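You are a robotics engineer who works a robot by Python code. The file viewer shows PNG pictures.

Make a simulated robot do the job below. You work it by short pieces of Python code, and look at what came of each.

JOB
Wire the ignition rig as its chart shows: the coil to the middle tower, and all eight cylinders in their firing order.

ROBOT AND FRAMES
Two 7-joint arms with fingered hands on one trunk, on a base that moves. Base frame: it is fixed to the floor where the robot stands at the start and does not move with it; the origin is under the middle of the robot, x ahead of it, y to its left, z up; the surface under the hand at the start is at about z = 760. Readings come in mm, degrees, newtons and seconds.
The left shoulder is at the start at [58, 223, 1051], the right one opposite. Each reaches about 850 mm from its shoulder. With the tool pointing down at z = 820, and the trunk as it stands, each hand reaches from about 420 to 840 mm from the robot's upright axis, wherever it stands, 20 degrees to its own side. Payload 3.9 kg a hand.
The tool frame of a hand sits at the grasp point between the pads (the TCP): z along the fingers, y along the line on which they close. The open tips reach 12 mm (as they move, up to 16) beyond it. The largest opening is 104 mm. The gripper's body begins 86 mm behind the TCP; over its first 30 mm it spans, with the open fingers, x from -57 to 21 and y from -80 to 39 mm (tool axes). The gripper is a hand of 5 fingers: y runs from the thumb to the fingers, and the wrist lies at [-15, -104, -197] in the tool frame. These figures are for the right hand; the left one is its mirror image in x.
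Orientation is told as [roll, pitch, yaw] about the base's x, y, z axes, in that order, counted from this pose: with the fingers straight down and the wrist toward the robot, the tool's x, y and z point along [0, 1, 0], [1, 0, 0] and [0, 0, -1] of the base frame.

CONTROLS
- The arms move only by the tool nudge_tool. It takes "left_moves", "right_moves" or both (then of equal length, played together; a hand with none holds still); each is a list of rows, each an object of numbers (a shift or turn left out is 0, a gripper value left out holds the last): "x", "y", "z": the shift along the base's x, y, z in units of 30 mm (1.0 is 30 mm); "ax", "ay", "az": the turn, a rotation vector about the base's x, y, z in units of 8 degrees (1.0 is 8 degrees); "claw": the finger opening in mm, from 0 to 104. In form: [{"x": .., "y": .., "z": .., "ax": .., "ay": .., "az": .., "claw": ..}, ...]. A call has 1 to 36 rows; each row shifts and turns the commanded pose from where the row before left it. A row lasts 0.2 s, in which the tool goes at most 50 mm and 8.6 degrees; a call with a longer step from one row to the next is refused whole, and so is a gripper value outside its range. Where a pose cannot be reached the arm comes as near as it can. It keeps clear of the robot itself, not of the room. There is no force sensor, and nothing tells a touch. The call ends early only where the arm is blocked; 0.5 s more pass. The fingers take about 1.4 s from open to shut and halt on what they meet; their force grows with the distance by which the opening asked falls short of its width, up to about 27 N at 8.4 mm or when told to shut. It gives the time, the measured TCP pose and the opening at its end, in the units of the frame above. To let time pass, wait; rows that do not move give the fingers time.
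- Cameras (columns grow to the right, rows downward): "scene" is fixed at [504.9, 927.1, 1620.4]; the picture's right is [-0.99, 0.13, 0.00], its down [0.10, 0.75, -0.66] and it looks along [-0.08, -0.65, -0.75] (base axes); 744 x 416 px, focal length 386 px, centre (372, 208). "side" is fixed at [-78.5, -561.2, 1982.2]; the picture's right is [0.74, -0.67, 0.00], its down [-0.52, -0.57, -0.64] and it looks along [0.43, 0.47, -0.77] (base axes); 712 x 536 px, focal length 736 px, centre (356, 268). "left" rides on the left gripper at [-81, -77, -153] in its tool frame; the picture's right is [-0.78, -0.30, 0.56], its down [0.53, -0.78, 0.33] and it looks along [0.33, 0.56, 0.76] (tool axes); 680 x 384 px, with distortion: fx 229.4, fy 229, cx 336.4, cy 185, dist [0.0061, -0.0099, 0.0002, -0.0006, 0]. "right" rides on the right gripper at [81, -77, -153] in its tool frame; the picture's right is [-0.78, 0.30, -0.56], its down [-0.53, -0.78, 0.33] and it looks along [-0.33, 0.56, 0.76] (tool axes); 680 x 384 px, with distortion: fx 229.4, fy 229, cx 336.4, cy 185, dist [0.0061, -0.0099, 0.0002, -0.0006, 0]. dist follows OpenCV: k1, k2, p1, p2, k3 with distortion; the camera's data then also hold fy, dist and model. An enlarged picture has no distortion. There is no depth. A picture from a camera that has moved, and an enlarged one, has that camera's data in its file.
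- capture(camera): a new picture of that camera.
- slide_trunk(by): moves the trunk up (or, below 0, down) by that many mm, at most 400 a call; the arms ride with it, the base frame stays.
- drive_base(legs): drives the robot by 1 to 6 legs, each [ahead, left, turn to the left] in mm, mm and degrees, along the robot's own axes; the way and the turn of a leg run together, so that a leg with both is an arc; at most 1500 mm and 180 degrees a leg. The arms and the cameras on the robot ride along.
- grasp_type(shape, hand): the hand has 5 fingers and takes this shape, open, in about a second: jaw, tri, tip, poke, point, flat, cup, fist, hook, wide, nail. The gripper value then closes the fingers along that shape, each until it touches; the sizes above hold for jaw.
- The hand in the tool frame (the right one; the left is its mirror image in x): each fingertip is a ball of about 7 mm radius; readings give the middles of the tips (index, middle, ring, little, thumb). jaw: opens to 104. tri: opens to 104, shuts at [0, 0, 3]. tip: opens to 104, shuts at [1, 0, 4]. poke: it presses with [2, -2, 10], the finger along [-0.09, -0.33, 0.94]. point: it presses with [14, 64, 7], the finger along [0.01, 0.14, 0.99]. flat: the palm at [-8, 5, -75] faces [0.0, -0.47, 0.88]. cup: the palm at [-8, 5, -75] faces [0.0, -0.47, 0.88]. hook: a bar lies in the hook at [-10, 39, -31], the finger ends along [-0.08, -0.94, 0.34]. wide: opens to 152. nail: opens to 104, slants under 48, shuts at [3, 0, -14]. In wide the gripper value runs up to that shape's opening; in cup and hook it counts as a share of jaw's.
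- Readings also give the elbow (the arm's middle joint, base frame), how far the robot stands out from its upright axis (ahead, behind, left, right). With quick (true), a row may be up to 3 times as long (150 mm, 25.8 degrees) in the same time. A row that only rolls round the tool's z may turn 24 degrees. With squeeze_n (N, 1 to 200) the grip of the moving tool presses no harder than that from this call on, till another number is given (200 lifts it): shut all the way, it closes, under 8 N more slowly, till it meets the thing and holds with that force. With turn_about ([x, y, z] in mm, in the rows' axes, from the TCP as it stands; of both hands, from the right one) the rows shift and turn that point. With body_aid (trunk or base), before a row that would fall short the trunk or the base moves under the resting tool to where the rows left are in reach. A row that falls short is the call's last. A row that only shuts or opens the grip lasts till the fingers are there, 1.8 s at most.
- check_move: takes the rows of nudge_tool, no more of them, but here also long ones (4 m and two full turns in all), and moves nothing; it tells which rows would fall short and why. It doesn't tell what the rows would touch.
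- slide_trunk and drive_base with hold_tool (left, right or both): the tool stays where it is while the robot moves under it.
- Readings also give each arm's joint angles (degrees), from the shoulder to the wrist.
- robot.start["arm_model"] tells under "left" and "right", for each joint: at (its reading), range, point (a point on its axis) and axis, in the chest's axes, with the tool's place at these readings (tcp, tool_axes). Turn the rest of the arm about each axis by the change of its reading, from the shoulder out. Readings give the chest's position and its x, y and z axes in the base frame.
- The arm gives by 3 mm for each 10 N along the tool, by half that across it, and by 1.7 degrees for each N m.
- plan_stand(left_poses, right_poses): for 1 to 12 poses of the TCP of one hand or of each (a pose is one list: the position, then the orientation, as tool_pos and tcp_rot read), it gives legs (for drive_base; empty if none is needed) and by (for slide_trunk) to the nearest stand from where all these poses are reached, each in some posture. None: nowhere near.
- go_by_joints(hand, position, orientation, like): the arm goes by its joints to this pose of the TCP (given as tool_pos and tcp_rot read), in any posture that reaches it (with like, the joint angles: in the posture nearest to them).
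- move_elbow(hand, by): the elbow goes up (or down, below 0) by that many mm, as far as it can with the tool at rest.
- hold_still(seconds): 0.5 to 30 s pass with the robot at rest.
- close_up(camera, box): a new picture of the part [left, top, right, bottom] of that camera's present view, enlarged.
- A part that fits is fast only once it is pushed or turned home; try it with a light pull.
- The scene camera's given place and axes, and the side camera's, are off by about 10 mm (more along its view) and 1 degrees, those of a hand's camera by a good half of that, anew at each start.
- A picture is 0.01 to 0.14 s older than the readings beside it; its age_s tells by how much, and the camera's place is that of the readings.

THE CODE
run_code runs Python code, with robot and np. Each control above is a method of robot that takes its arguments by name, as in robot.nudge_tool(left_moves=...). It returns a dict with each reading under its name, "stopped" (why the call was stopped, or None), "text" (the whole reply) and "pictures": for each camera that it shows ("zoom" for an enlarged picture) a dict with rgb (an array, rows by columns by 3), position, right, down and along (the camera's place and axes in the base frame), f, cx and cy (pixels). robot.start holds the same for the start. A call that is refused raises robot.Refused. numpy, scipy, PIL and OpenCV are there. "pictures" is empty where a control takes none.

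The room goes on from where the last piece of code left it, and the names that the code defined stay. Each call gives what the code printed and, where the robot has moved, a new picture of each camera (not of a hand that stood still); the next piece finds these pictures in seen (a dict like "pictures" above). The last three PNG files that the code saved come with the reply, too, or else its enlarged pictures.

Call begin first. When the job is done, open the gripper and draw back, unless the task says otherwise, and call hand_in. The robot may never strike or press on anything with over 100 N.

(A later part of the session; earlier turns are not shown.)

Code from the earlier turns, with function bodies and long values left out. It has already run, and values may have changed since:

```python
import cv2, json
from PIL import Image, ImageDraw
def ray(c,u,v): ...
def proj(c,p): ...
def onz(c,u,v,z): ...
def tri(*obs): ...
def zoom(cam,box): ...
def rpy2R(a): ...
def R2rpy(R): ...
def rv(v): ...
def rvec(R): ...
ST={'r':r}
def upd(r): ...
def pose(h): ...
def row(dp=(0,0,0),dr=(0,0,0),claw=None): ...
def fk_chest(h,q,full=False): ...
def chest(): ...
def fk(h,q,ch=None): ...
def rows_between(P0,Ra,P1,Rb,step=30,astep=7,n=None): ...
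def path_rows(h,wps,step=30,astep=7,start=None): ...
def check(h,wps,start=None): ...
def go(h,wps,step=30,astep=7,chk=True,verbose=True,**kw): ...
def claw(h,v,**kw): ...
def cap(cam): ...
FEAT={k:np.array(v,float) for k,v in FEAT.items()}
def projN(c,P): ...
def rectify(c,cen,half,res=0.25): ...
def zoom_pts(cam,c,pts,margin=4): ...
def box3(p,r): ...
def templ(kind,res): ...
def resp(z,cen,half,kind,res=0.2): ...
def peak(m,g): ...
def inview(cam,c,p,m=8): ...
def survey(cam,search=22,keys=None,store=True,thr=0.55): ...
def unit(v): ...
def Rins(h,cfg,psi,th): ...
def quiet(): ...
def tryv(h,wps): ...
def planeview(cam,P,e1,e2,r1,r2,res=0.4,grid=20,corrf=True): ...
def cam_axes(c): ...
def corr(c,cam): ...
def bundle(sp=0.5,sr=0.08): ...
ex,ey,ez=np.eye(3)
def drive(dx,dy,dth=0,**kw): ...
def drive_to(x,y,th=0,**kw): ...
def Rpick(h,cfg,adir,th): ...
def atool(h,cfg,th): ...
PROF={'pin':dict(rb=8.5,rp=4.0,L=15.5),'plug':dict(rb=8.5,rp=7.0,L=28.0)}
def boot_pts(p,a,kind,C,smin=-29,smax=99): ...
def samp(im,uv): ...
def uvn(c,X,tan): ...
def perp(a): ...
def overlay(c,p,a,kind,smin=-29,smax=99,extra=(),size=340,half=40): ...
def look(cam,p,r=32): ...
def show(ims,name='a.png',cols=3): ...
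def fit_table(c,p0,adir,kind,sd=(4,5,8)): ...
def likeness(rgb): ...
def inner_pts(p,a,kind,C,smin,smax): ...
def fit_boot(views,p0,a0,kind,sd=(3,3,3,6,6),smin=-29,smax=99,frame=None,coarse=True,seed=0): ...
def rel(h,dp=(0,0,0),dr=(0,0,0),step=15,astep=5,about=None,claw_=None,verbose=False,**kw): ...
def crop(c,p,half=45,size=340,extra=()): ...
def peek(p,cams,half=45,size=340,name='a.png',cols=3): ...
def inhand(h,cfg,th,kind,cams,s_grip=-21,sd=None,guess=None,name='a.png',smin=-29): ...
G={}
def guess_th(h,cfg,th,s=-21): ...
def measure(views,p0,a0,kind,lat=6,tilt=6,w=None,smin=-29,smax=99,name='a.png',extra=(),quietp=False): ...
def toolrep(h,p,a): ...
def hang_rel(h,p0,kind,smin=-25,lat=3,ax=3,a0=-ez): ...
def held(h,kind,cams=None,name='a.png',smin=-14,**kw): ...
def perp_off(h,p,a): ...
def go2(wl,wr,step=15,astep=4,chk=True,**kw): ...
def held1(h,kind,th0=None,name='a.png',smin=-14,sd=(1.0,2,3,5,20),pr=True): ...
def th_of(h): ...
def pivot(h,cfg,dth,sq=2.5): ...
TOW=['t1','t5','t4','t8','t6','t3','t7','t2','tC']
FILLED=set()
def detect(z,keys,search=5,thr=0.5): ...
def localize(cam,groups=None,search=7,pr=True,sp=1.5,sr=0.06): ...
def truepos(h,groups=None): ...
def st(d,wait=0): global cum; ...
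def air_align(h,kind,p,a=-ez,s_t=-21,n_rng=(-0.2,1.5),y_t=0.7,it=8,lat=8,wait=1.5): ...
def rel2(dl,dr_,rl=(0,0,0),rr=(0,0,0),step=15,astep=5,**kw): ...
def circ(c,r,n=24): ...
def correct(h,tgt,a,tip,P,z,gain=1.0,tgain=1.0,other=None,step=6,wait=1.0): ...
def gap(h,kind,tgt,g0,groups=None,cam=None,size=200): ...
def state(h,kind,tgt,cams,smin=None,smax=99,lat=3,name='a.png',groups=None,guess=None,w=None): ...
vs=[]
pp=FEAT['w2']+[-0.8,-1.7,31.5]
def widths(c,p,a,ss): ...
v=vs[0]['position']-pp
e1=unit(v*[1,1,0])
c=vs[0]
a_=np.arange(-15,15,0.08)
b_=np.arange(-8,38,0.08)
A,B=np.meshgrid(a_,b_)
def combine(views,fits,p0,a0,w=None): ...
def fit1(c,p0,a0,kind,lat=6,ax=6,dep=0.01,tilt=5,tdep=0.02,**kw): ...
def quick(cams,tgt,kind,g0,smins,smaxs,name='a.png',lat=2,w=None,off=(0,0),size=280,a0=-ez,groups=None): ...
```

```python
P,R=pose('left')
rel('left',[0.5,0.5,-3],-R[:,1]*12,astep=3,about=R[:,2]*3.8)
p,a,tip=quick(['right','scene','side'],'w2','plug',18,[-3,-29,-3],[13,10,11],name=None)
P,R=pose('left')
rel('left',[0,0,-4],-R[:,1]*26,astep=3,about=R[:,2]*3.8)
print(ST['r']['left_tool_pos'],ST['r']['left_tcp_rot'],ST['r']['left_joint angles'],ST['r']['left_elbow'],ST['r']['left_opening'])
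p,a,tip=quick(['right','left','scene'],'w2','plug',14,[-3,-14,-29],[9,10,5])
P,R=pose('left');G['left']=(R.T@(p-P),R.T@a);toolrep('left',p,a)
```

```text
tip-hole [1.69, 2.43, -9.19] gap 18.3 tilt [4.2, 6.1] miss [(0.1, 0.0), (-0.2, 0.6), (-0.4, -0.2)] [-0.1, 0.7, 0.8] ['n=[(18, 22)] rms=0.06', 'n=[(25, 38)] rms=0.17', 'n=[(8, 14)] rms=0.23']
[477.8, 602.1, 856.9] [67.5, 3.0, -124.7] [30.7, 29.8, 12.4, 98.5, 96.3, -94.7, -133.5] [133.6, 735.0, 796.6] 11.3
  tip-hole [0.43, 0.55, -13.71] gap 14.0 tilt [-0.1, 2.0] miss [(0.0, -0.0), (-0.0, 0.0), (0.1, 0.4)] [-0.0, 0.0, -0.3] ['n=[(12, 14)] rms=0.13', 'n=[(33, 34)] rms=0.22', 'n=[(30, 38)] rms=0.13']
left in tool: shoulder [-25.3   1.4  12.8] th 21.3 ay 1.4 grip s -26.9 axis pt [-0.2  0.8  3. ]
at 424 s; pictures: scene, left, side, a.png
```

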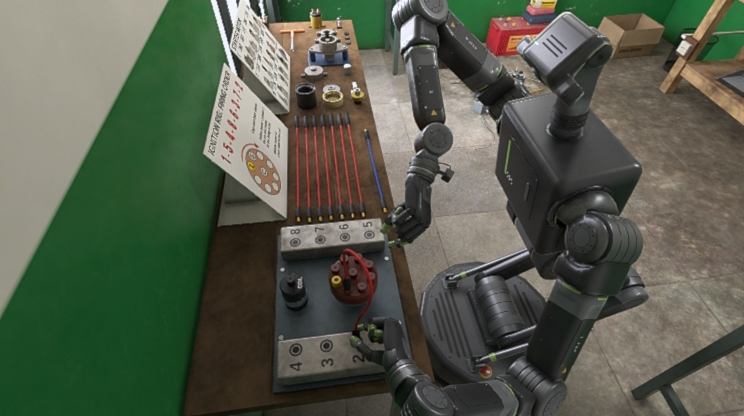

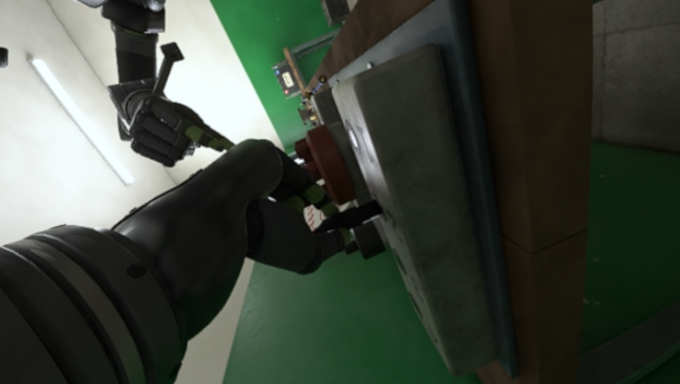

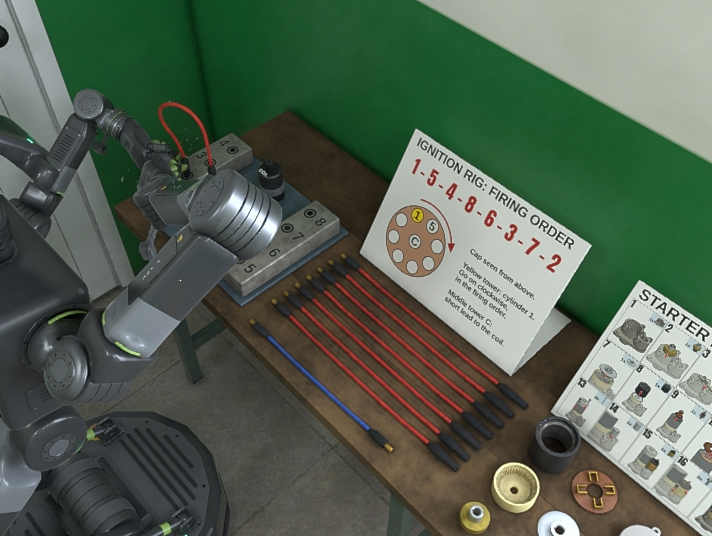

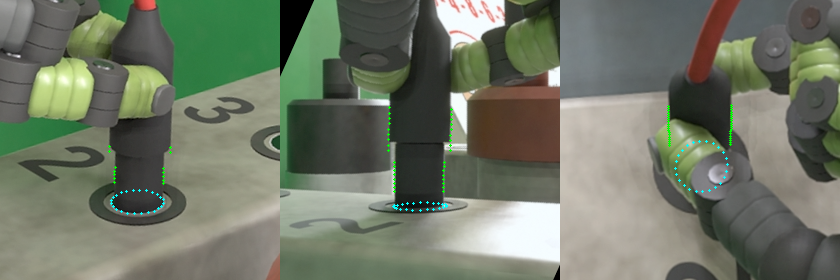

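```python
def boot_pts(p,a,kind,C,smin=-29,smax=99):
    pr=PROF[kind];v=C-p;va=v@a;vp=v-va*a;d=np.linalg.norm(vp);e1=vp/d;e2=np.cross(a,e1)
    S=[];G_=[];Rr_=[];T=[]
    def side(ss,r):
        b=np.arccos(r/d)
        for sg in(1,-1):
            for s in ss: S.append(s);G_.append(sg*b);Rr_.append(r);T.append(0)
    def arc(s,r,gs):
        for g in gs: S.append(s);G_.append(g);Rr_.append(r);T.append(1)
    side(np.arange(smin,-0.9,1.5),pr['rb'])
    hid=np.sqrt(pr['rb']**2-pr['rp']**2)*max(0,-va)/d
    side(np.arange(hid+1,min(pr['L']-1.5,smax),1.2),pr['rp'])
    if smax>pr['L']:
        gs=np.radians(np.linspace(-55,55,9));arc(pr['L']-(0.5 if kind=='pin' else 0.6),pr['rp']-0.3,gs if va<pr['L'] else np.pi+gs)
    if kind=='pin':
        if va<0: arc(0,pr['rb'],np.radians(np.linspace(-65,65,13)))
        else: arc(0,pr['rb'],np.pi+np.radians([-65,-55,-45,-37,37,45,55,65]))
    else: arc(0,pr['rb'],np.radians([-68,-62,-56,-40,-24,-8,8,24,40,56,62,68]))
    S,G_,Rr_,T=map(np.array,(S,G_,Rr_,T))
    rad=np.cos(G_)[:,None]*e1+np.sin(G_)[:,None]*e2
    return p+S[:,None]*a+Rr_[:,None]*rad,np.where(T[:,None]==0,a,np.cross(a,rad))
def ruler(cam,tgt,fx=None,res=0.2,top=48,groups=None):
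    """upright strip through the hole's axis; ticks give the height of the boot's near surface"""
    if fx is None: fx=localize(cam,groups,pr=False)[0] if cam in('left','right') else (lambda z:z)
    c=fx(look(cam,FEAT[tgt]+[0,0,18],36));e1=unit((c['position']-FEAT[tgt])*[1,1,0]);e2=np.cross(ez,e1)
    A,B=np.meshgrid(np.arange(-18,18,res),np.arange(top,-10,-res))
    im=samp(np.ascontiguousarray(c['rgb']),projN(c,FEAT[tgt]+8.75*e1+A[...,None]*e2+B[...,None]*ez))
    im=(255*(im/255.)**0.6).astype(np.uint8)
    for z in range(-5,top,5):
        j=int(round((top-z)/res));cv2.line(im,(0,j),(22 if z else 40,j),(0,255,255),1);cv2.line(im,(im.shape[1]-(12 if z else 40),j),(im.shape[1],j),(0,255,255),1);cv2.putText(im,str(z),(2,j-2),0,0.33,(255,255,0),1)
    return im
ims=[ruler('right','w2')];fxr=localize('right',pr=False)[0]
for i in range(4):
    rel('left',[0,0,-4],step=2);ims.append(ruler('right','w2',fxr));print(ST['r']['left_tool_pos'],ST['r']['left_tcp_rot'],ST['r']['left_opening'])
show(ims,cols=6)
```

```text
[476.9, 601.8, 854.5] [67.7, 2.8, -124.7] 11.3
[476.9, 601.3, 849.3] [67.4, 2.9, -124.8] 11.3
[476.8, 601.4, 848.8] [67.7, 2.9, -124.7] 11.3
[475.6, 602.4, 846.5] [68.1, 2.9, -124.6] 11.3
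at 427 s; pictures: scene, left, side, a.png
```

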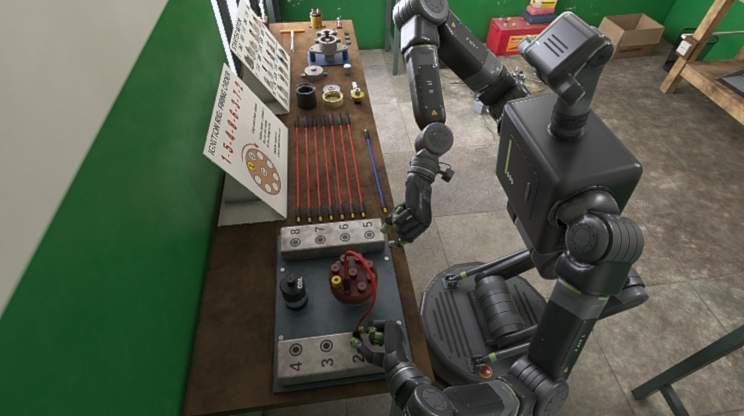

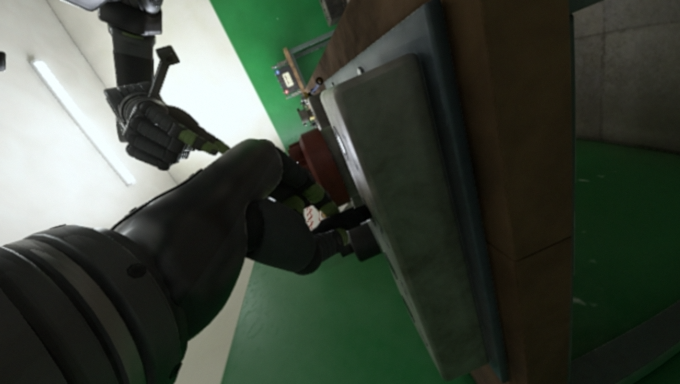

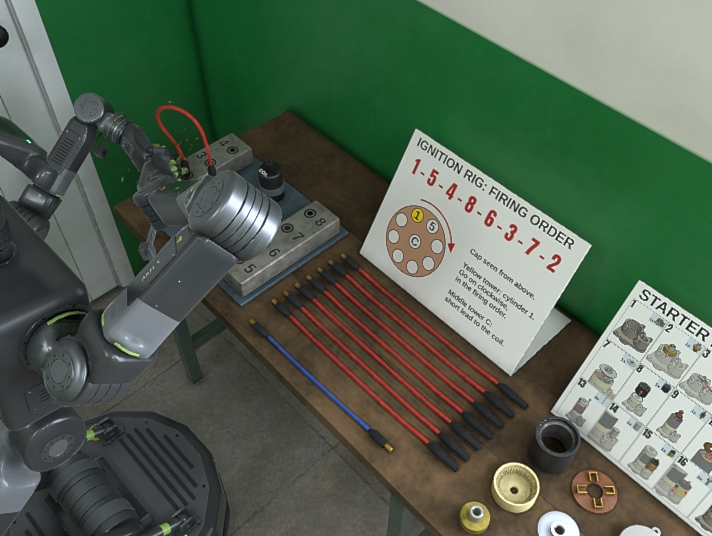

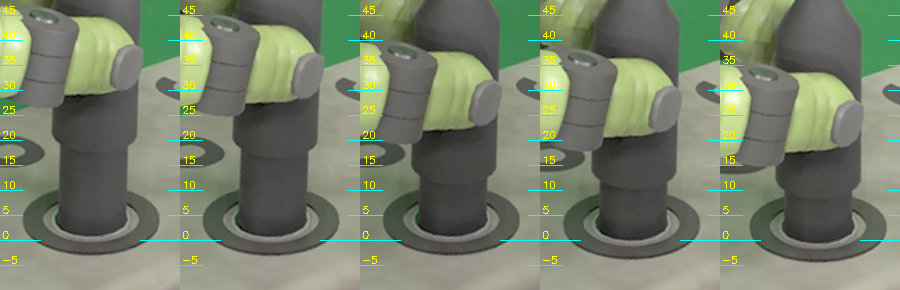

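```python
ims=[]
for i in range(4):
    rel('left',[0,0,-3],step=1.5);ims.append(ruler('right','w2',groups=[TOW,['w1']]));print(ST['r']['left_tool_pos'],ST['r']['left_tcp_rot'],ST['r']['left_opening'])
    if ST['r']['left_tool_pos'][2]<838.5: break
ims.append(ruler('left','w2'))
show(ims,cols=6)
```

```text
[476.0, 601.9, 847.0] [68.2, 3.0, -124.6] 11.3
[475.9, 602.6, 843.4] [68.3, 2.9, -124.5] 11.4
[474.3, 603.0, 842.6] [68.4, 2.8, -124.7] 11.5
[475.7, 603.5, 841.6] [68.6, 2.8, -124.5] 11.5
at 429 s; pictures: scene, left, side, a.png
```

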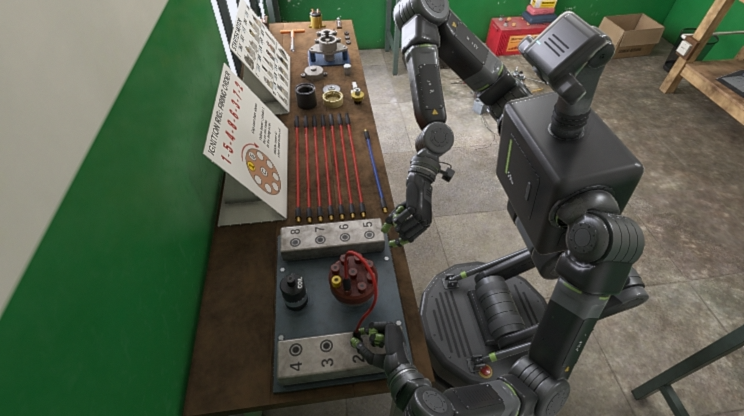

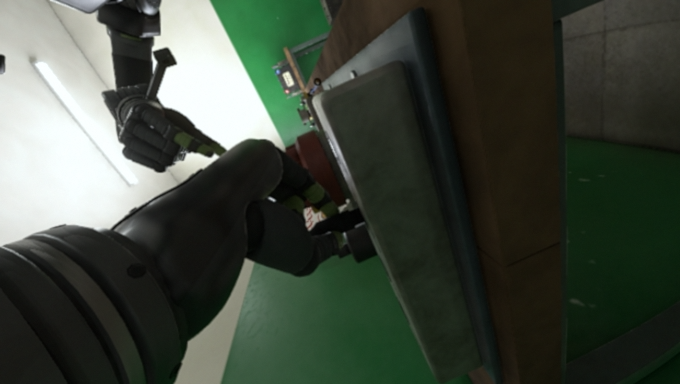

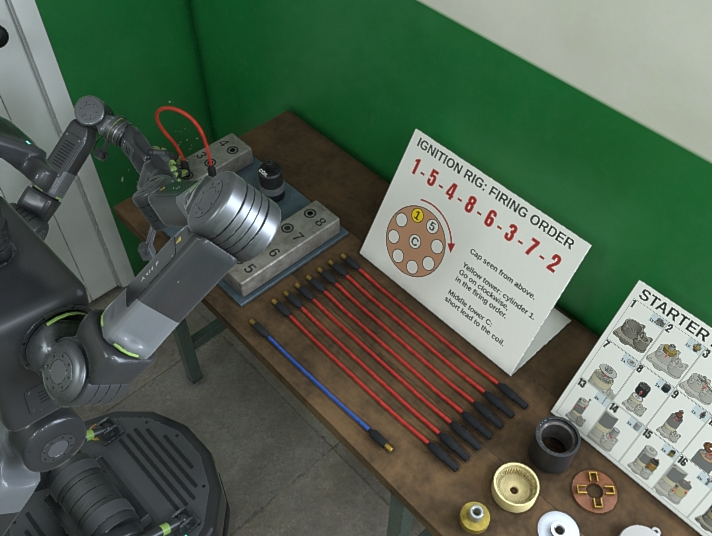

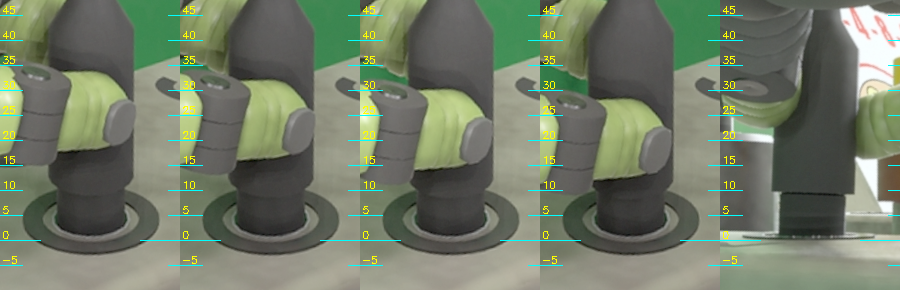

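```python
print(ST['r']['left_fingertips'],ST['r']['chest position'])
for dz in [4,4,4]:
    rel('left',[0,0,dz],step=2);print(ST['r']['left_tool_pos'],ST['r']['left_tcp_rot'],ST['r']['left_opening'],np.array(ST['r']['left_fingertips'])[[0,4]].tolist(),ST['r']['chest position'])
p,a,tip=quick(['right','left','scene'],'w2','plug',8.5,[-10,-14,-29],[5,5,0])
toolrep('left',p,a)
show([ruler('right','w2'),ruler('left','w2')],'b.png')
```

```text
[[-0.4, 13.4, 3.5], [7.4, -2.6, -59.5], [25.3, -4.3, -65.8], [36.7, -5.1, -70.7], [5.4, -11.7, 1.8]] [-22.4, 340.2, 1057.0]
[475.7, 603.5, 842.1] [68.2, 2.7, -124.6] 11.5 [[-0.4, 13.4, 3.5], [5.4, -11.7, 1.8]] [-21.6, 340.4, 1056.8]
[474.1, 603.0, 841.6] [67.8, 2.7, -124.7] 11.6 [[-0.4, 13.4, 3.5], [3.7, -12.2, 2.4]] [-20.7, 342.2, 1057.0]
[475.7, 602.6, 842.9] [67.5, 2.8, -124.8] 11.6 [[-0.4, 13.4, 3.5], [2.7, -11.7, 2.8]] [-19.3, 342.7, 1058.0]
  tip-hole [0.41, -0.21, -21.95] gap 5.7 tilt [1.3, 0.8] miss [(-0.1, 0.3), (0.2, -3.7), (-0.2, -1.3)] [-0.0, -0.0, -0.1] ['n=[(16, 30)] rms=0.19', 'n=[(38, 38)] rms=0.14', 'n=[(38, 50)] rms=0.19']
left in tool: shoulder [-19.4   0.8  12. ] th 23.1 ay 1.4 grip s -21.2 axis pt [0.1 0.2 3.7]
at 431 s; pictures: scene, side, a.png, b.png
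```

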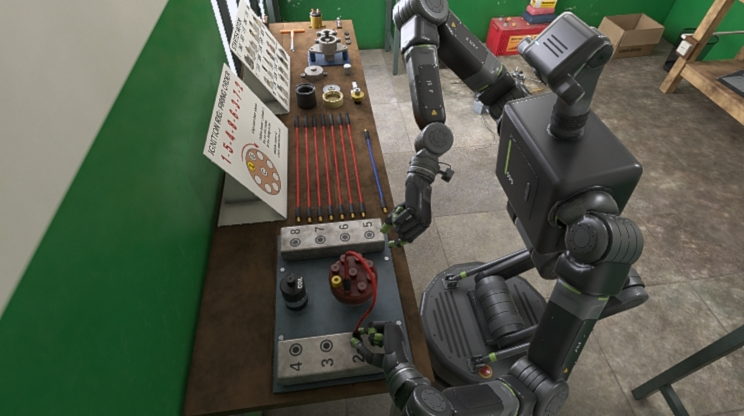

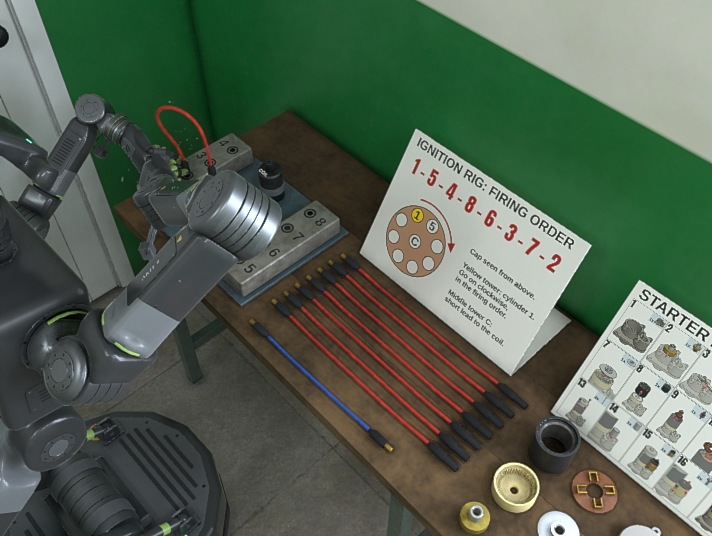

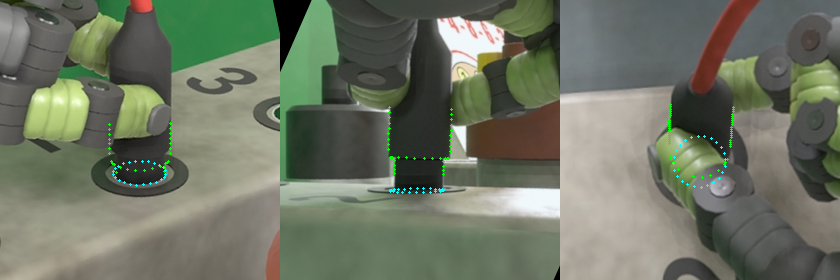

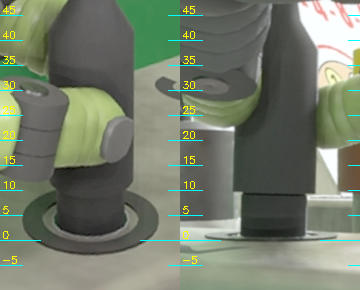

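```python
print(claw('left',22))
P,R=pose('left')
rel('left',[0,0,18],-R[:,1]*12,astep=4,step=6,about=R[:,2]*3.8);upd(robot.hold_still(seconds=0.7))
fx,x,n=localize('left');P,R=pose('left');Pt=P+x[:3]
print('pinch centre - hole',Pt+3.5*R[:,2]-FEAT['w2'])
show([ruler('right','w2',top=60),ruler('left','w2',top=60)],'a.png')
```

```text
22.8
  loc left [0.1, -1.25, -0.01] [-0.02, 0.03, 0.19] {'w2': 0.04, 'w3': 0.02, 'w4': 0.03, 'w5': 0.03}
pinch centre - hole [-0.6 -2.2 42.2]
at 435 s; pictures: scene, left, side, a.png
```

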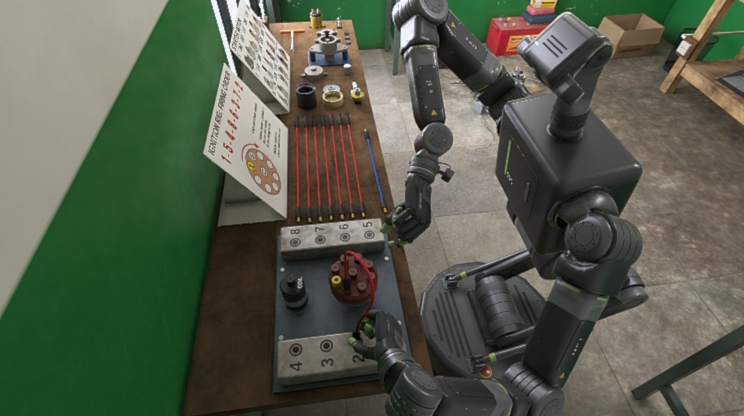

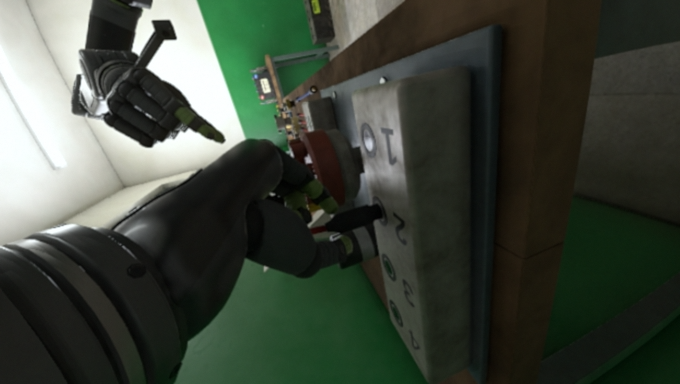

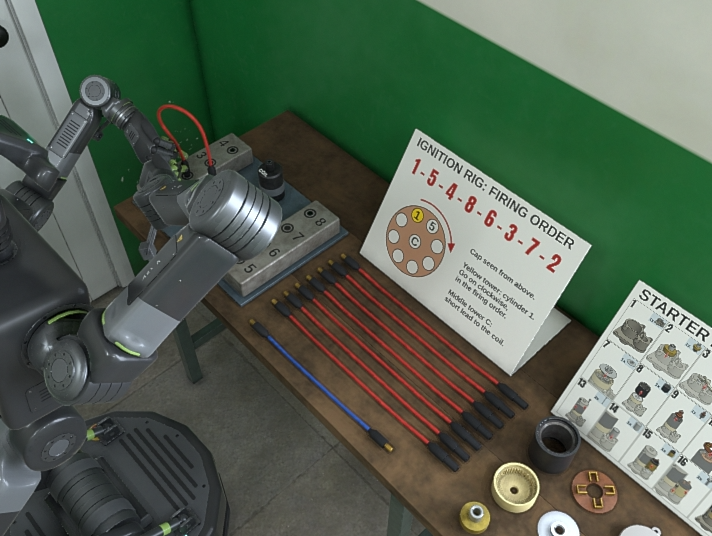

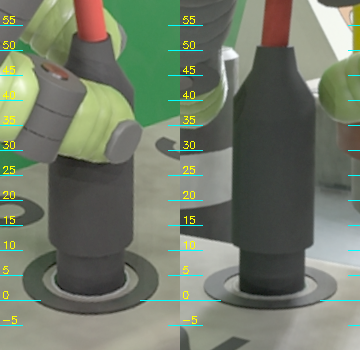

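```python
rel('left',[0.5,1.8,4.5],step=3);upd(robot.hold_still(seconds=0.5))
print(claw('left',0),np.array(ST['r']['left_fingertips'])[[0,4]].tolist(),ST['r']['left_tool_pos'])
ims=[ruler('left','w2',top=60)]
for i in range(4):
    rel('left',[0,0,-4],step=2);ims.append(ruler('left','w2',top=60));print(ST['r']['left_tool_pos'],ST['r']['left_tcp_rot'],ST['r']['left_opening'],np.array(ST['r']['left_fingertips'])[[0,4]].tolist())
show(ims,cols=6)
```

```text
7.5 [[-0.7, 11.3, 4.1], [0.6, -9.3, 3.2]] [477.0, 603.1, 863.4]
[477.5, 599.0, 868.1] [56.4, 2.6, -125.1] 5.2 [[-10.9, 8.6, 3.8], [-1.8, -7.7, 3.2]]
[476.4, 602.6, 860.5] [56.0, 2.8, -125.1] 2.7 [[-0.7, 6.9, 2.7], [4.8, -5.6, 2.1]]
[475.9, 603.4, 857.1] [56.1, 2.6, -125.1] 2.7 [[-0.7, 6.9, 2.7], [4.8, -5.6, 2.1]]
[476.3, 602.8, 854.3] [56.2, 2.7, -125.0] 2.1 [[-0.7, 6.9, 2.7], [5.1, -5.2, 1.0]]
at 442 s; pictures: scene, left, side, a.png
```

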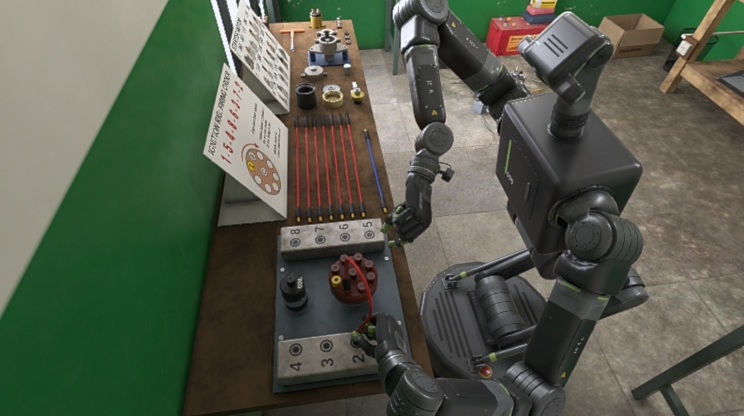

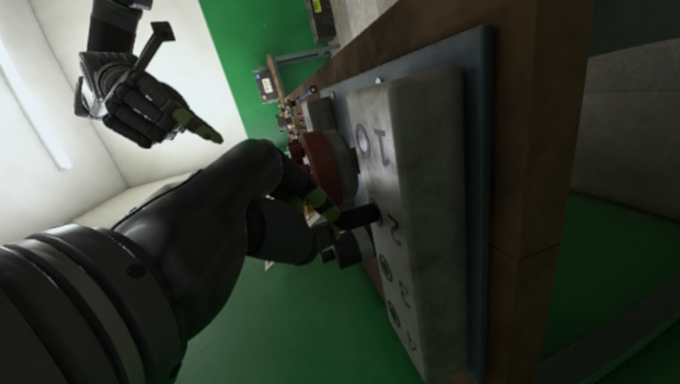

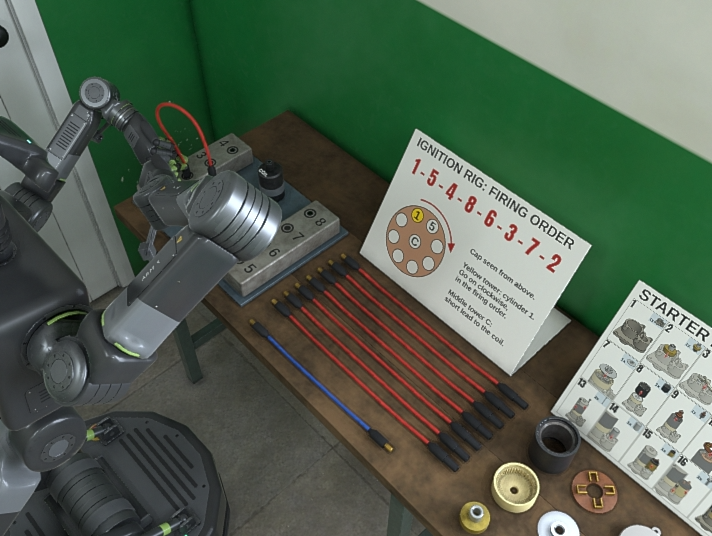

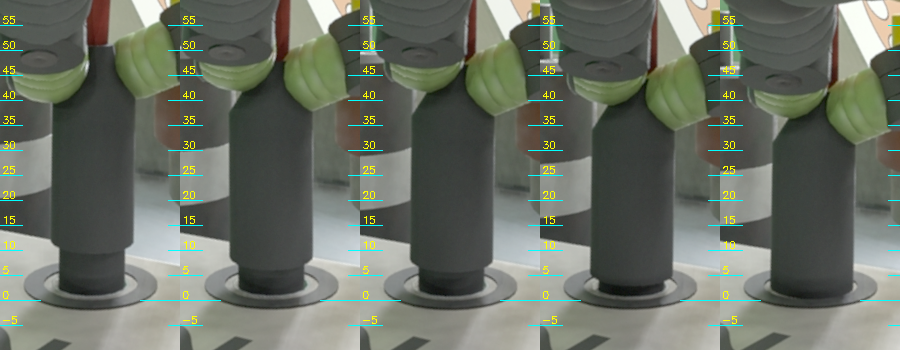

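```python
rel('left',[0,0,-2],step=2);ims=[ruler('left','w2',top=60)];print(ST['r']['left_tool_pos'])
rel('left',[0,0,8],step=3);print(ST['r']['left_tool_pos'])
print(claw('left',24));ims.append(ruler('left','w2',top=60))
fx,x,n=localize('left');P,R=pose('left');e=P+x[:3]+3.5*R[:,2]-FEAT['w2'];print(e)
rel('left',np.array([0,0,24])-e,step=5);upd(robot.hold_still(seconds=0.5))
print(claw('left',0),ST['r']['left_tool_pos'])
rel('left',[0,0,4],step=2);print(ST['r']['left_tool_pos']);ims.append(ruler('left','w2',top=60))
rel('left',[0,0,-4],step=2);print(claw('left',26))
P,R=pose('left');rel('left',-50*unit([R[0,2],R[1,2],0])+[0,0,20],step=10)
FILLED.add('w2')
ims+=[ruler('left','w2',top=60),ruler('right','w2',top=60),ruler('right','t2',top=60)]
show(ims,cols=6)
```

```text
[476.0, 603.1, 854.0]
[476.4, 603.2, 854.5]
25.8
  loc left [0.62, -0.79, -1.11] [-0.01, 0.02, 0.17] {'w3': 0.1, 'w4': 0.07, 'w5': 0.02}
[ 0.1 -0.5 34.3]
12.0 [476.4, 603.7, 844.7]
[476.2, 604.0, 845.5]
28.2
at 451 s; pictures: scene, left, side, a.png
```

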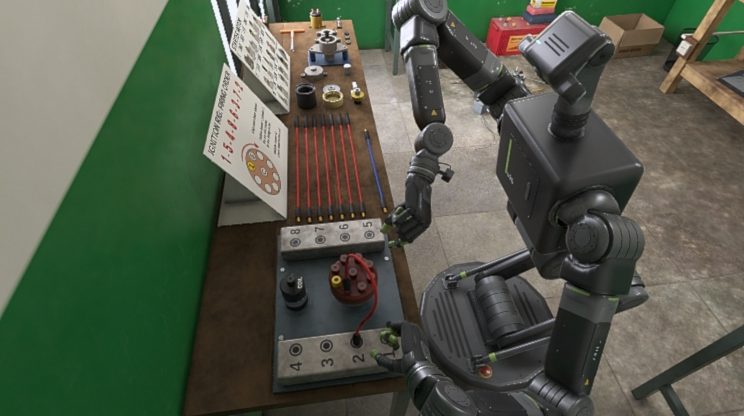

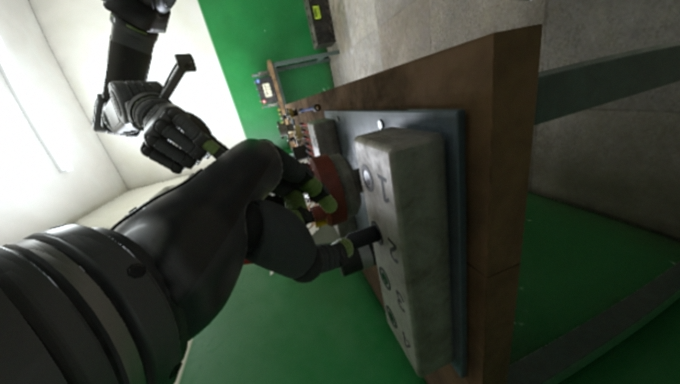

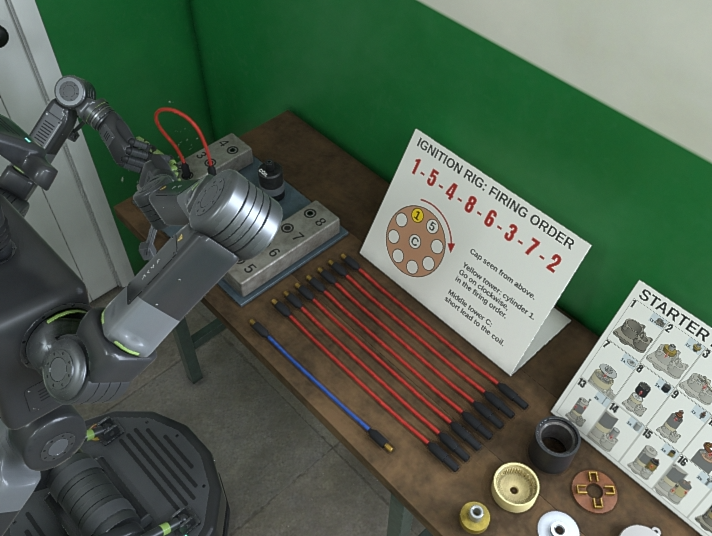

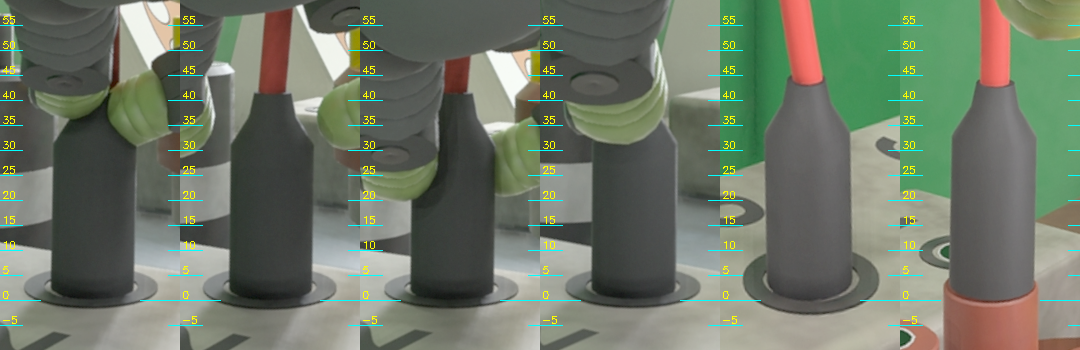

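```python
go('left',[([385,690,920],None),([385,700,1050],Rins('left','A',-10,45)),([400,640,1120],rpy2R([-30,0,0]))],step=25)
go('right',[([400,250,1030],Rins('right','A',0,55)),([430,100,1050],rpy2R([20,0,0]))],step=25)
def redmask(rgb):
    f=rgb.astype(np.float32);return ((f[...,0]>95)&(f[...,0]>2.1*f[...,1])&(f[...,0]>2.0*f[...,2])).astype(np.uint8)
def cablecloud(cams,lo,hi,res=4,mask=redmask):
    g=np.stack(np.meshgrid(*[np.arange(a,b,res) for a,b in zip(lo,hi)],indexing='ij'),-1).reshape(-1,3).astype(float);keep=np.ones(len(g),bool)
    for cam in cams:
        c=corr(cap(cam),cam);z=corr(zoom_pts(cam,c,[[a,b,d] for a in(lo[0],hi[0]) for b in(lo[1],hi[1]) for d in(lo[2],hi[2])]),cam)
        m=cv2.dilate(mask(z['rgb']),np.ones((3,3),np.uint8));u=projN(z,g).astype(int)
        ok=(u[:,0]>=0)&(u[:,0]<m.shape[1])&(u[:,1]>=0)&(u[:,1]<m.shape[0]);v=np.zeros(len(g),bool);v[ok]=m[u[ok,1],u[ok,0]]>0;keep&=v
    return g[keep]
import matplotlib;matplotlib.use('Agg');import matplotlib.pyplot as plt
def plotcloud(C,name='a.png'):
    fig,ax=plt.subplots(figsize=(5,5),dpi=90);s=ax.scatter(-C[:,1],C[:,0],c=C[:,2],s=5,cmap='jet',vmin=860,vmax=1080);plt.colorbar(s,shrink=0.6)
    for k,p in FEAT.items(): ax.add_patch(plt.Circle((-p[1],p[0]),9,fill=False));ax.text(-p[1]-8,p[0]-4,k[-1] if k!='coil' else 'c',fontsize=8)
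    ax.set_aspect('equal');ax.set_xlim(-700,-220);ax.set_ylim(300,700);ax.grid(alpha=0.3);fig.tight_layout();fig.savefig(name);plt.close(fig)
C=cablecloud(['scene','side'],[340,400,900],[640,700,1090]);print(len(C));plotcloud(C)
```

```text
left at [ 403.3  641.7 1119.9] [-30.4   0.3  -0.4] err [ 3.3  1.7 -0.1] [-0.4  0.3 -0.4] q [88.0, 65.8, -26.8, 106.1, 97.1, -95.9, 49.8] elb [150.2, 863.4, 1045.6]
right at [ 431.4   99.9 1049. ] [20.1  0.4  0.3] err [ 1.4 -0.1 -1. ] [0.1 0.4 0.3] q [95.1, 67.0, -47.5, 116.4, 88.2, -88.0, 56.0] elb [171.2, -174.3, 1052.8]
Traceback (most recent call last):
  File "code71", line 13, in <module>
    import matplotlib;matplotlib.use('Agg');import matplotlib.pyplot as plt
    ^^^^^^^^^^^^^^^^^
ModuleNotFoundError: No module named 'matplotlib'
at 465 s; pictures: scene, right, left, side
```

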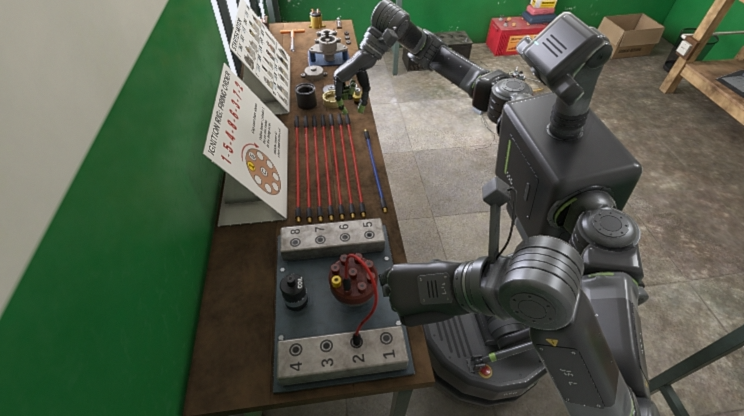

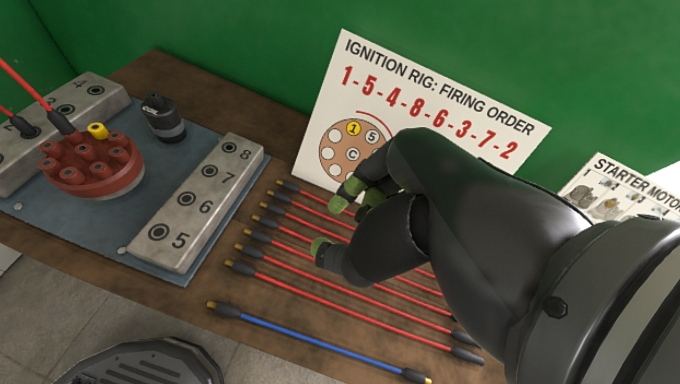

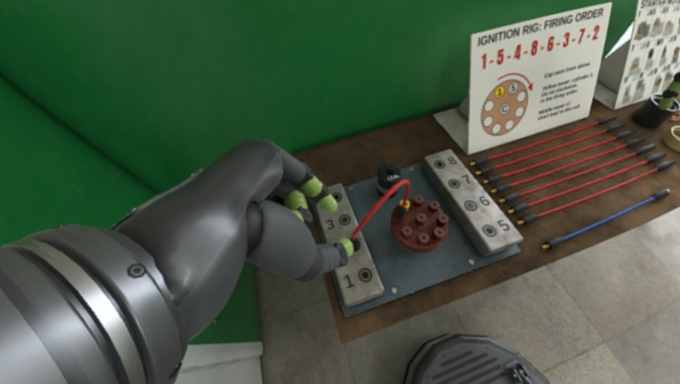

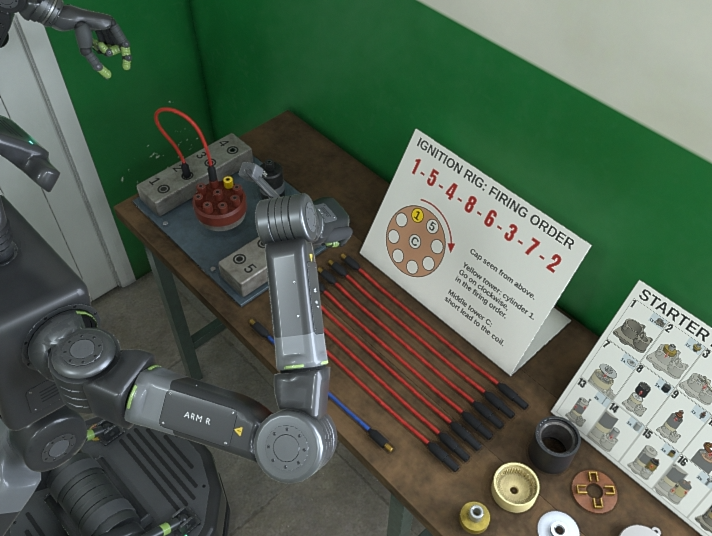

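```python
def plotcloud(C,name='a.png',k=1.2,extra=None):
    im=np.full((int(420*k),int(500*k),3),255,np.uint8);T=lambda p:(int((710-p[1])*k),int((700-p[0])*k))
    for v in range(300,701,50): cv2.line(im,T([v,710]),T([v,210]),(220,220,220),1);cv2.putText(im,str(v),T([v,708]),0,0.35,(0,0,0),1)
    for v in range(250,701,50): cv2.line(im,T([700,v]),T([280,v]),(220,220,220),1);cv2.putText(im,str(v),T([285,v]),0,0.35,(0,0,0),1)
    lut=cv2.applyColorMap(np.arange(256,dtype=np.uint8)[None],cv2.COLORMAP_JET)[0][:,::-1]
    for p in C[np.argsort(C[:,2])]: cv2.circle(im,T(p),2,tuple(int(v) for v in lut[int(np.clip((p[2]-860)/220*255,0,255))]),-1)
    for kk,p in FEAT.items(): cv2.circle(im,T(p),int(9*k),(0,0,0),1);cv2.putText(im,kk[-1] if kk!='coil' else 'c',T(p+[-3,3,0]),0,0.35,(0,0,0),1)
    for i,z in enumerate(range(860,1081,40)): cv2.putText(im,str(z),(im.shape[1]-36,14+13*i),0,0.4,tuple(int(v) for v in lut[int((z-860)/220*255)]),1)
    if extra is not None:
        for p,r_ in extra: cv2.circle(im,T(p),int(r_*k),tuple(int(v) for v in lut[int(np.clip((p[2]-860)/220*255,0,255))]),1)
    Image.fromarray(im).save(name)
C=cablecloud(['scene','side'],[340,400,900],[640,700,1090]);print(len(C),C[:,2].max());plotcloud(C)
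for psi in [45,60,75,90]:
    ok,t=check('right',[([450,300,1000],Rins('right','A',psi*0.6,50)),([480,400,950],Rins('right','A',psi,37)),([508,474,892],None)]);print(psi,ok,'' if ok else t[:330])
```

```text
913 1072.0
45 True 
60 True 
75 True 
90 True
at 465 s; pictures: scene, side, a.png
```

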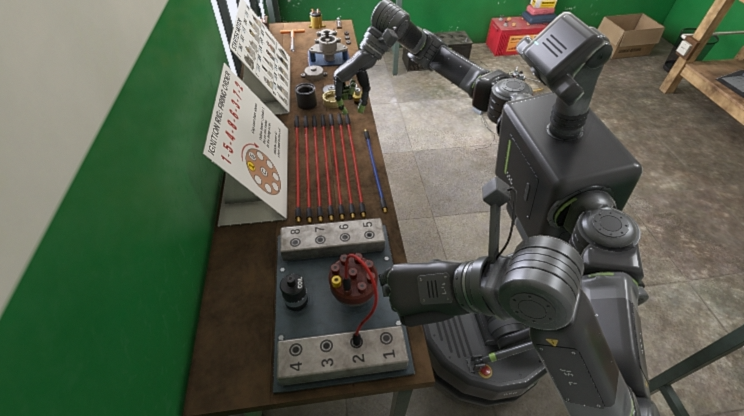

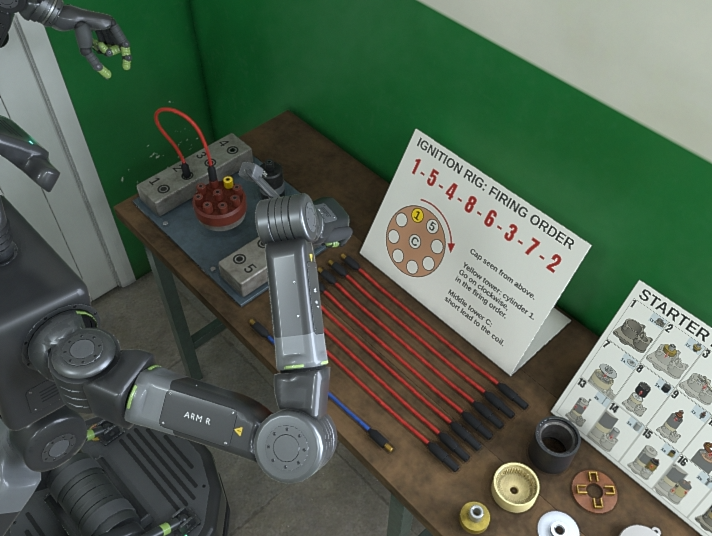

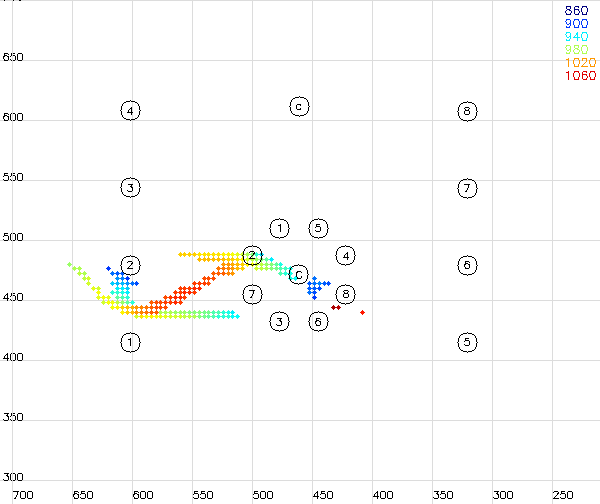

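```python
def fit_table(c,p0,adir,kind,sd=(4,5,5)):
    a0=np.array([np.cos(np.radians(adir)),np.sin(np.radians(adir)),0]);u=np.cross(a0,ez)
    return fit_boot([c],[p0[0],p0[1],768.5],a0,kind,sd=(sd[0],0.05,sd[1],sd[2],0.3),frame=(u,ez))
def pick(h,cfg,kind,p0,adir,th,s=-22,side=(-1.5,0,0),hover=48):
    Rp=Rpick(h,cfg,adir,th);a=np.array([np.cos(np.radians(adir)),np.sin(np.radians(adir)),0]);p0=np.array([p0[0],p0[1],768.5])
    go(h,[(p0+s*a+[0,0,130],Rp),(p0+s*a+[-3,0,hover],Rp)],step=25,verbose=False);claw(h,21.5);upd(robot.hold_still(seconds=0.5))
    c=look(h,p0,40);p,a,info=fit_table(c,p0,adir,kind);ims=[overlay(c,p,a,kind,half=45,size=280)];print('boot',p,a*100,info)
    if np.linalg.norm(p-p0)>9: show(ims);raise RuntimeError('boot far from guess')
    adir=np.degrees(np.arctan2(a[1],a[0]));Rp=Rpick(h,cfg,adir,th)
    T=p+s*a-3.5*Rp[:,2]+[0,0,0.4];P,R=pose(h);d=T+side-P
    rel(h,[d[0],d[1],d[2]+22],rvec(Rp@R.T));rel(h,[0,0,-22],step=5);upd(robot.hold_still(seconds=0.7))
    for i in range(3):
        dz=T[2]-pose(h)[0][2];print(' z err',round(-dz,1))
        if abs(dz)<1.0: break
        rel(h,[0,0,np.clip(dz*0.8,-2.5,2.5)]);upd(robot.hold_still(seconds=0.5))
    ims.append(crop(look(h,p+s*a,40),p+s*a,45,280))
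    print('closed',claw(h,0));rel(h,[0,0,35],step=10)
    G[h]=guess_th(h,cfg,th,s);ims.append(held1(h,kind,sd=(1,2,3,4,8),name=None)[2]);show(ims)
drive_to(-60,-220)
pick('left','A','plug',[422,-256],-90,35)
```

```text
base [-65.6, -218.4, -0.2] L [383.5, 72.8, 1120.0] R [399.5, -471.0, 1049.7] out [508.0, 424.0, 595.0, 596.0] t 468.4
boot [ 422.1 -257.9  768.7] [   0.1 -100.     0.8] n=[(81, 101)] rms=0.09 x=[-0.1  0.   1.9 -0.1  0.5]
 z err 0.9
closed 11.5
  t 480.4 op 10.4 n=[(75, 81)] rms=0.09 left in tool: shoulder [-15.    0.1  15.4] th 37.7 ay 0.3 grip s -19.2 axis pt [ 0.2 -0.   3.7]
at 480 s; pictures: scene, right, left, side, a.png
```

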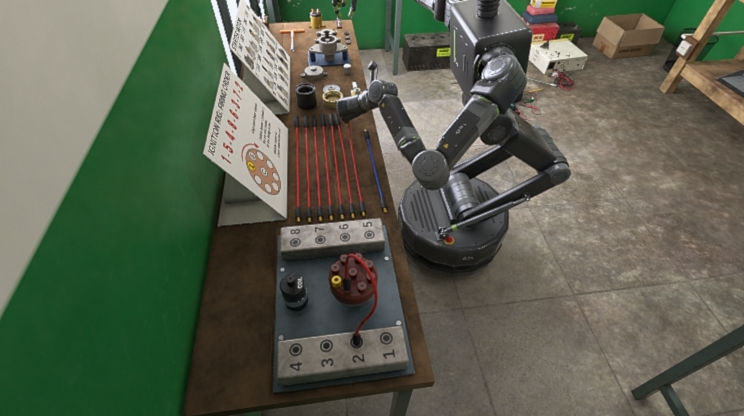

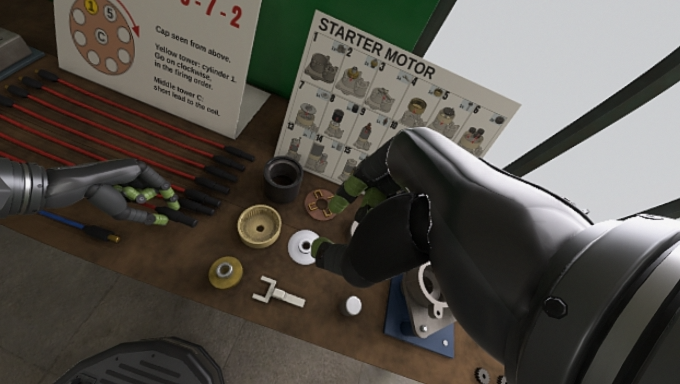

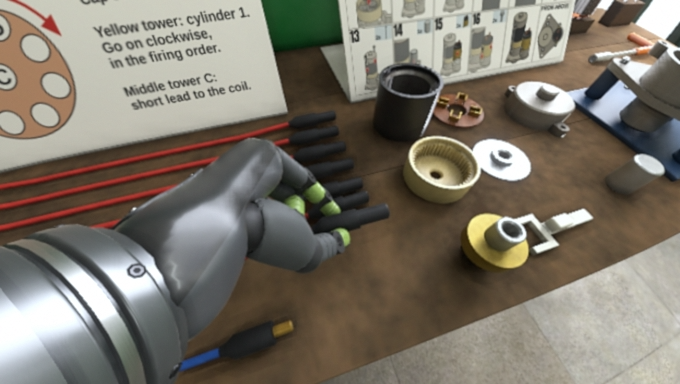

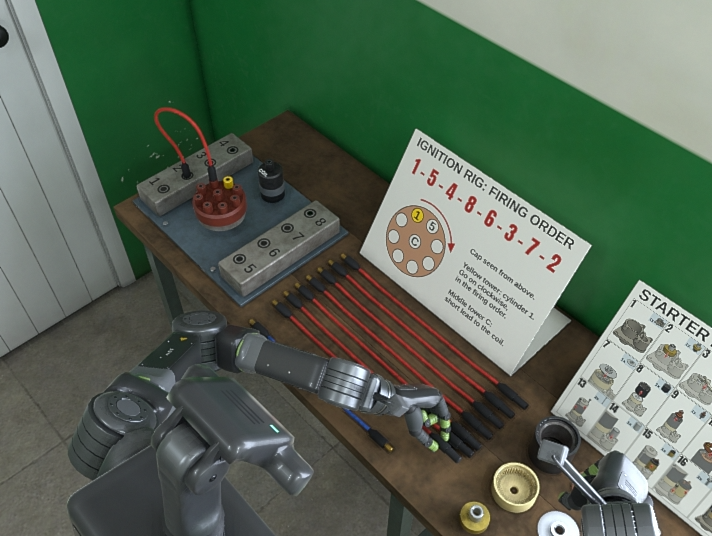

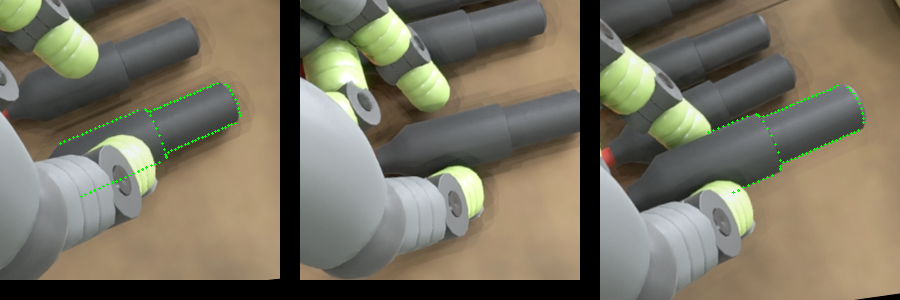

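```python
print(ST['r']['left_elbow'],ST['r']['left_joint angles'])
go('left',[([430,-190,880],None),([432,-100,980],None),([430,0,1070],None),([425,70,1130],None),([425,75,1230],None)],step=18)
held1('left','plug',sd=(1,2,3,4,8))
drive_to(-40,60,hold_tool='left')
go('left',[([430,250,1300],None)],step=15)
drive_to(-40,345,hold_tool='left')
held1('left','plug',sd=(1,2,3,4,8))
for psi,tau in [(30,90),(30,70),(0,90),(0,70),(-20,90),(-20,70),(-40,70),(-40,60)]:
    tgt=np.array([500,400,1300])-110*np.array([np.cos(np.radians(psi)),np.sin(np.radians(psi)),0])
    R1=Rins('left','A',psi,38+tau)
    ok,t=check('left',[(tgt,R1)]);print(psi,tau,ok,'' if ok else t[22:150])
```

```text
[218.7, 166.6, 877.9] [60.0, 32.8, -62.3, 119.3, 33.3, -68.1, 87.3]
left at [ 425.6   74.7 1230.9] [-35.    0.3   0.2] err [ 0.6 -0.3  0.9] [-0.1 -0.   0. ] q [111.5, 51.3, -35.2, 80.6, 91.8, -105.6, 47.2] elb [199.5, 251.4, 1113.2]
  t 488.0 op 10.5 n=[(80, 81)] rms=0.07 left in tool: shoulder [-15.4   3.4  15.1] th 29.2 ay 0.8 grip s -19.2 axis pt [1.3 3.1 5.8]
base [-38.3, 58.1, -0.1] L [427.8, 71.9, 1230.2] R [424.4, -193.4, 1049.8] out [510.0, 424.0, 421.0, 597.0] t 494.8
left at [ 428.9  251.3 1301.1] [-34.9   0.4   0. ] err [-1.1  1.3  1.1] [-0.   0.1 -0.1] q [128.4, 40.6, -47.2, 77.5, 95.0, -104.8, 60.2] elb [240.3, 484.6, 1184.8]
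base [-41.8, 352.7, -0.4] L [429.3, 255.4, 1301.0] R [422.5, 98.3, 1049.1] out [514.0, 424.0, 322.0, 597.0] t 504.4
  t 504.4 op 11.8 n=[(82, 83)] rms=0.08 left in tool: shoulder [-18.2   0.7  15.8] th 24.3 ay 1.9 grip s -21.7 axis pt [1.5 0.  6.9]
30 90 True 
30 70 True 
0 90 False hort: row 2 (row 2: joint 6 at its end (1 is at the shoulder); short by 24.0 mm and 15.0 degrees; the last pose is in reach with
0 70 False hort: row 2 (row 2: joint 5, 6 at its end (1 is at the shoulder); short by 3.0 mm and 2.0 degrees; the last pose is in reach wit
-20 90 False hort: row 2 (row 2: joint 6 at its end (1 is at the shoulder); short by 64.0 mm and 38.0 degrees; no clear posture reaches the l
-20 70 False hort: row 2 (row 2: joint 6 at its end (1 is at the shoulder); short by 44.0 mm and 27.0 degrees; the last pose is in reach with
-40 70 False hort: row 2, 3 (row 2: joint 6 at its end (1 is at the shoulder); short by 16.0 mm and 9.0 degrees; no clear posture reaches the
-40 60 False hort: row 3 (row 3: joint 6 at its end (1 is at the shoulder); short by 70.0 mm and 43.0 degrees; the last pose is in reach with
at 506 s; pictures: scene, right, left, side, a.png
```

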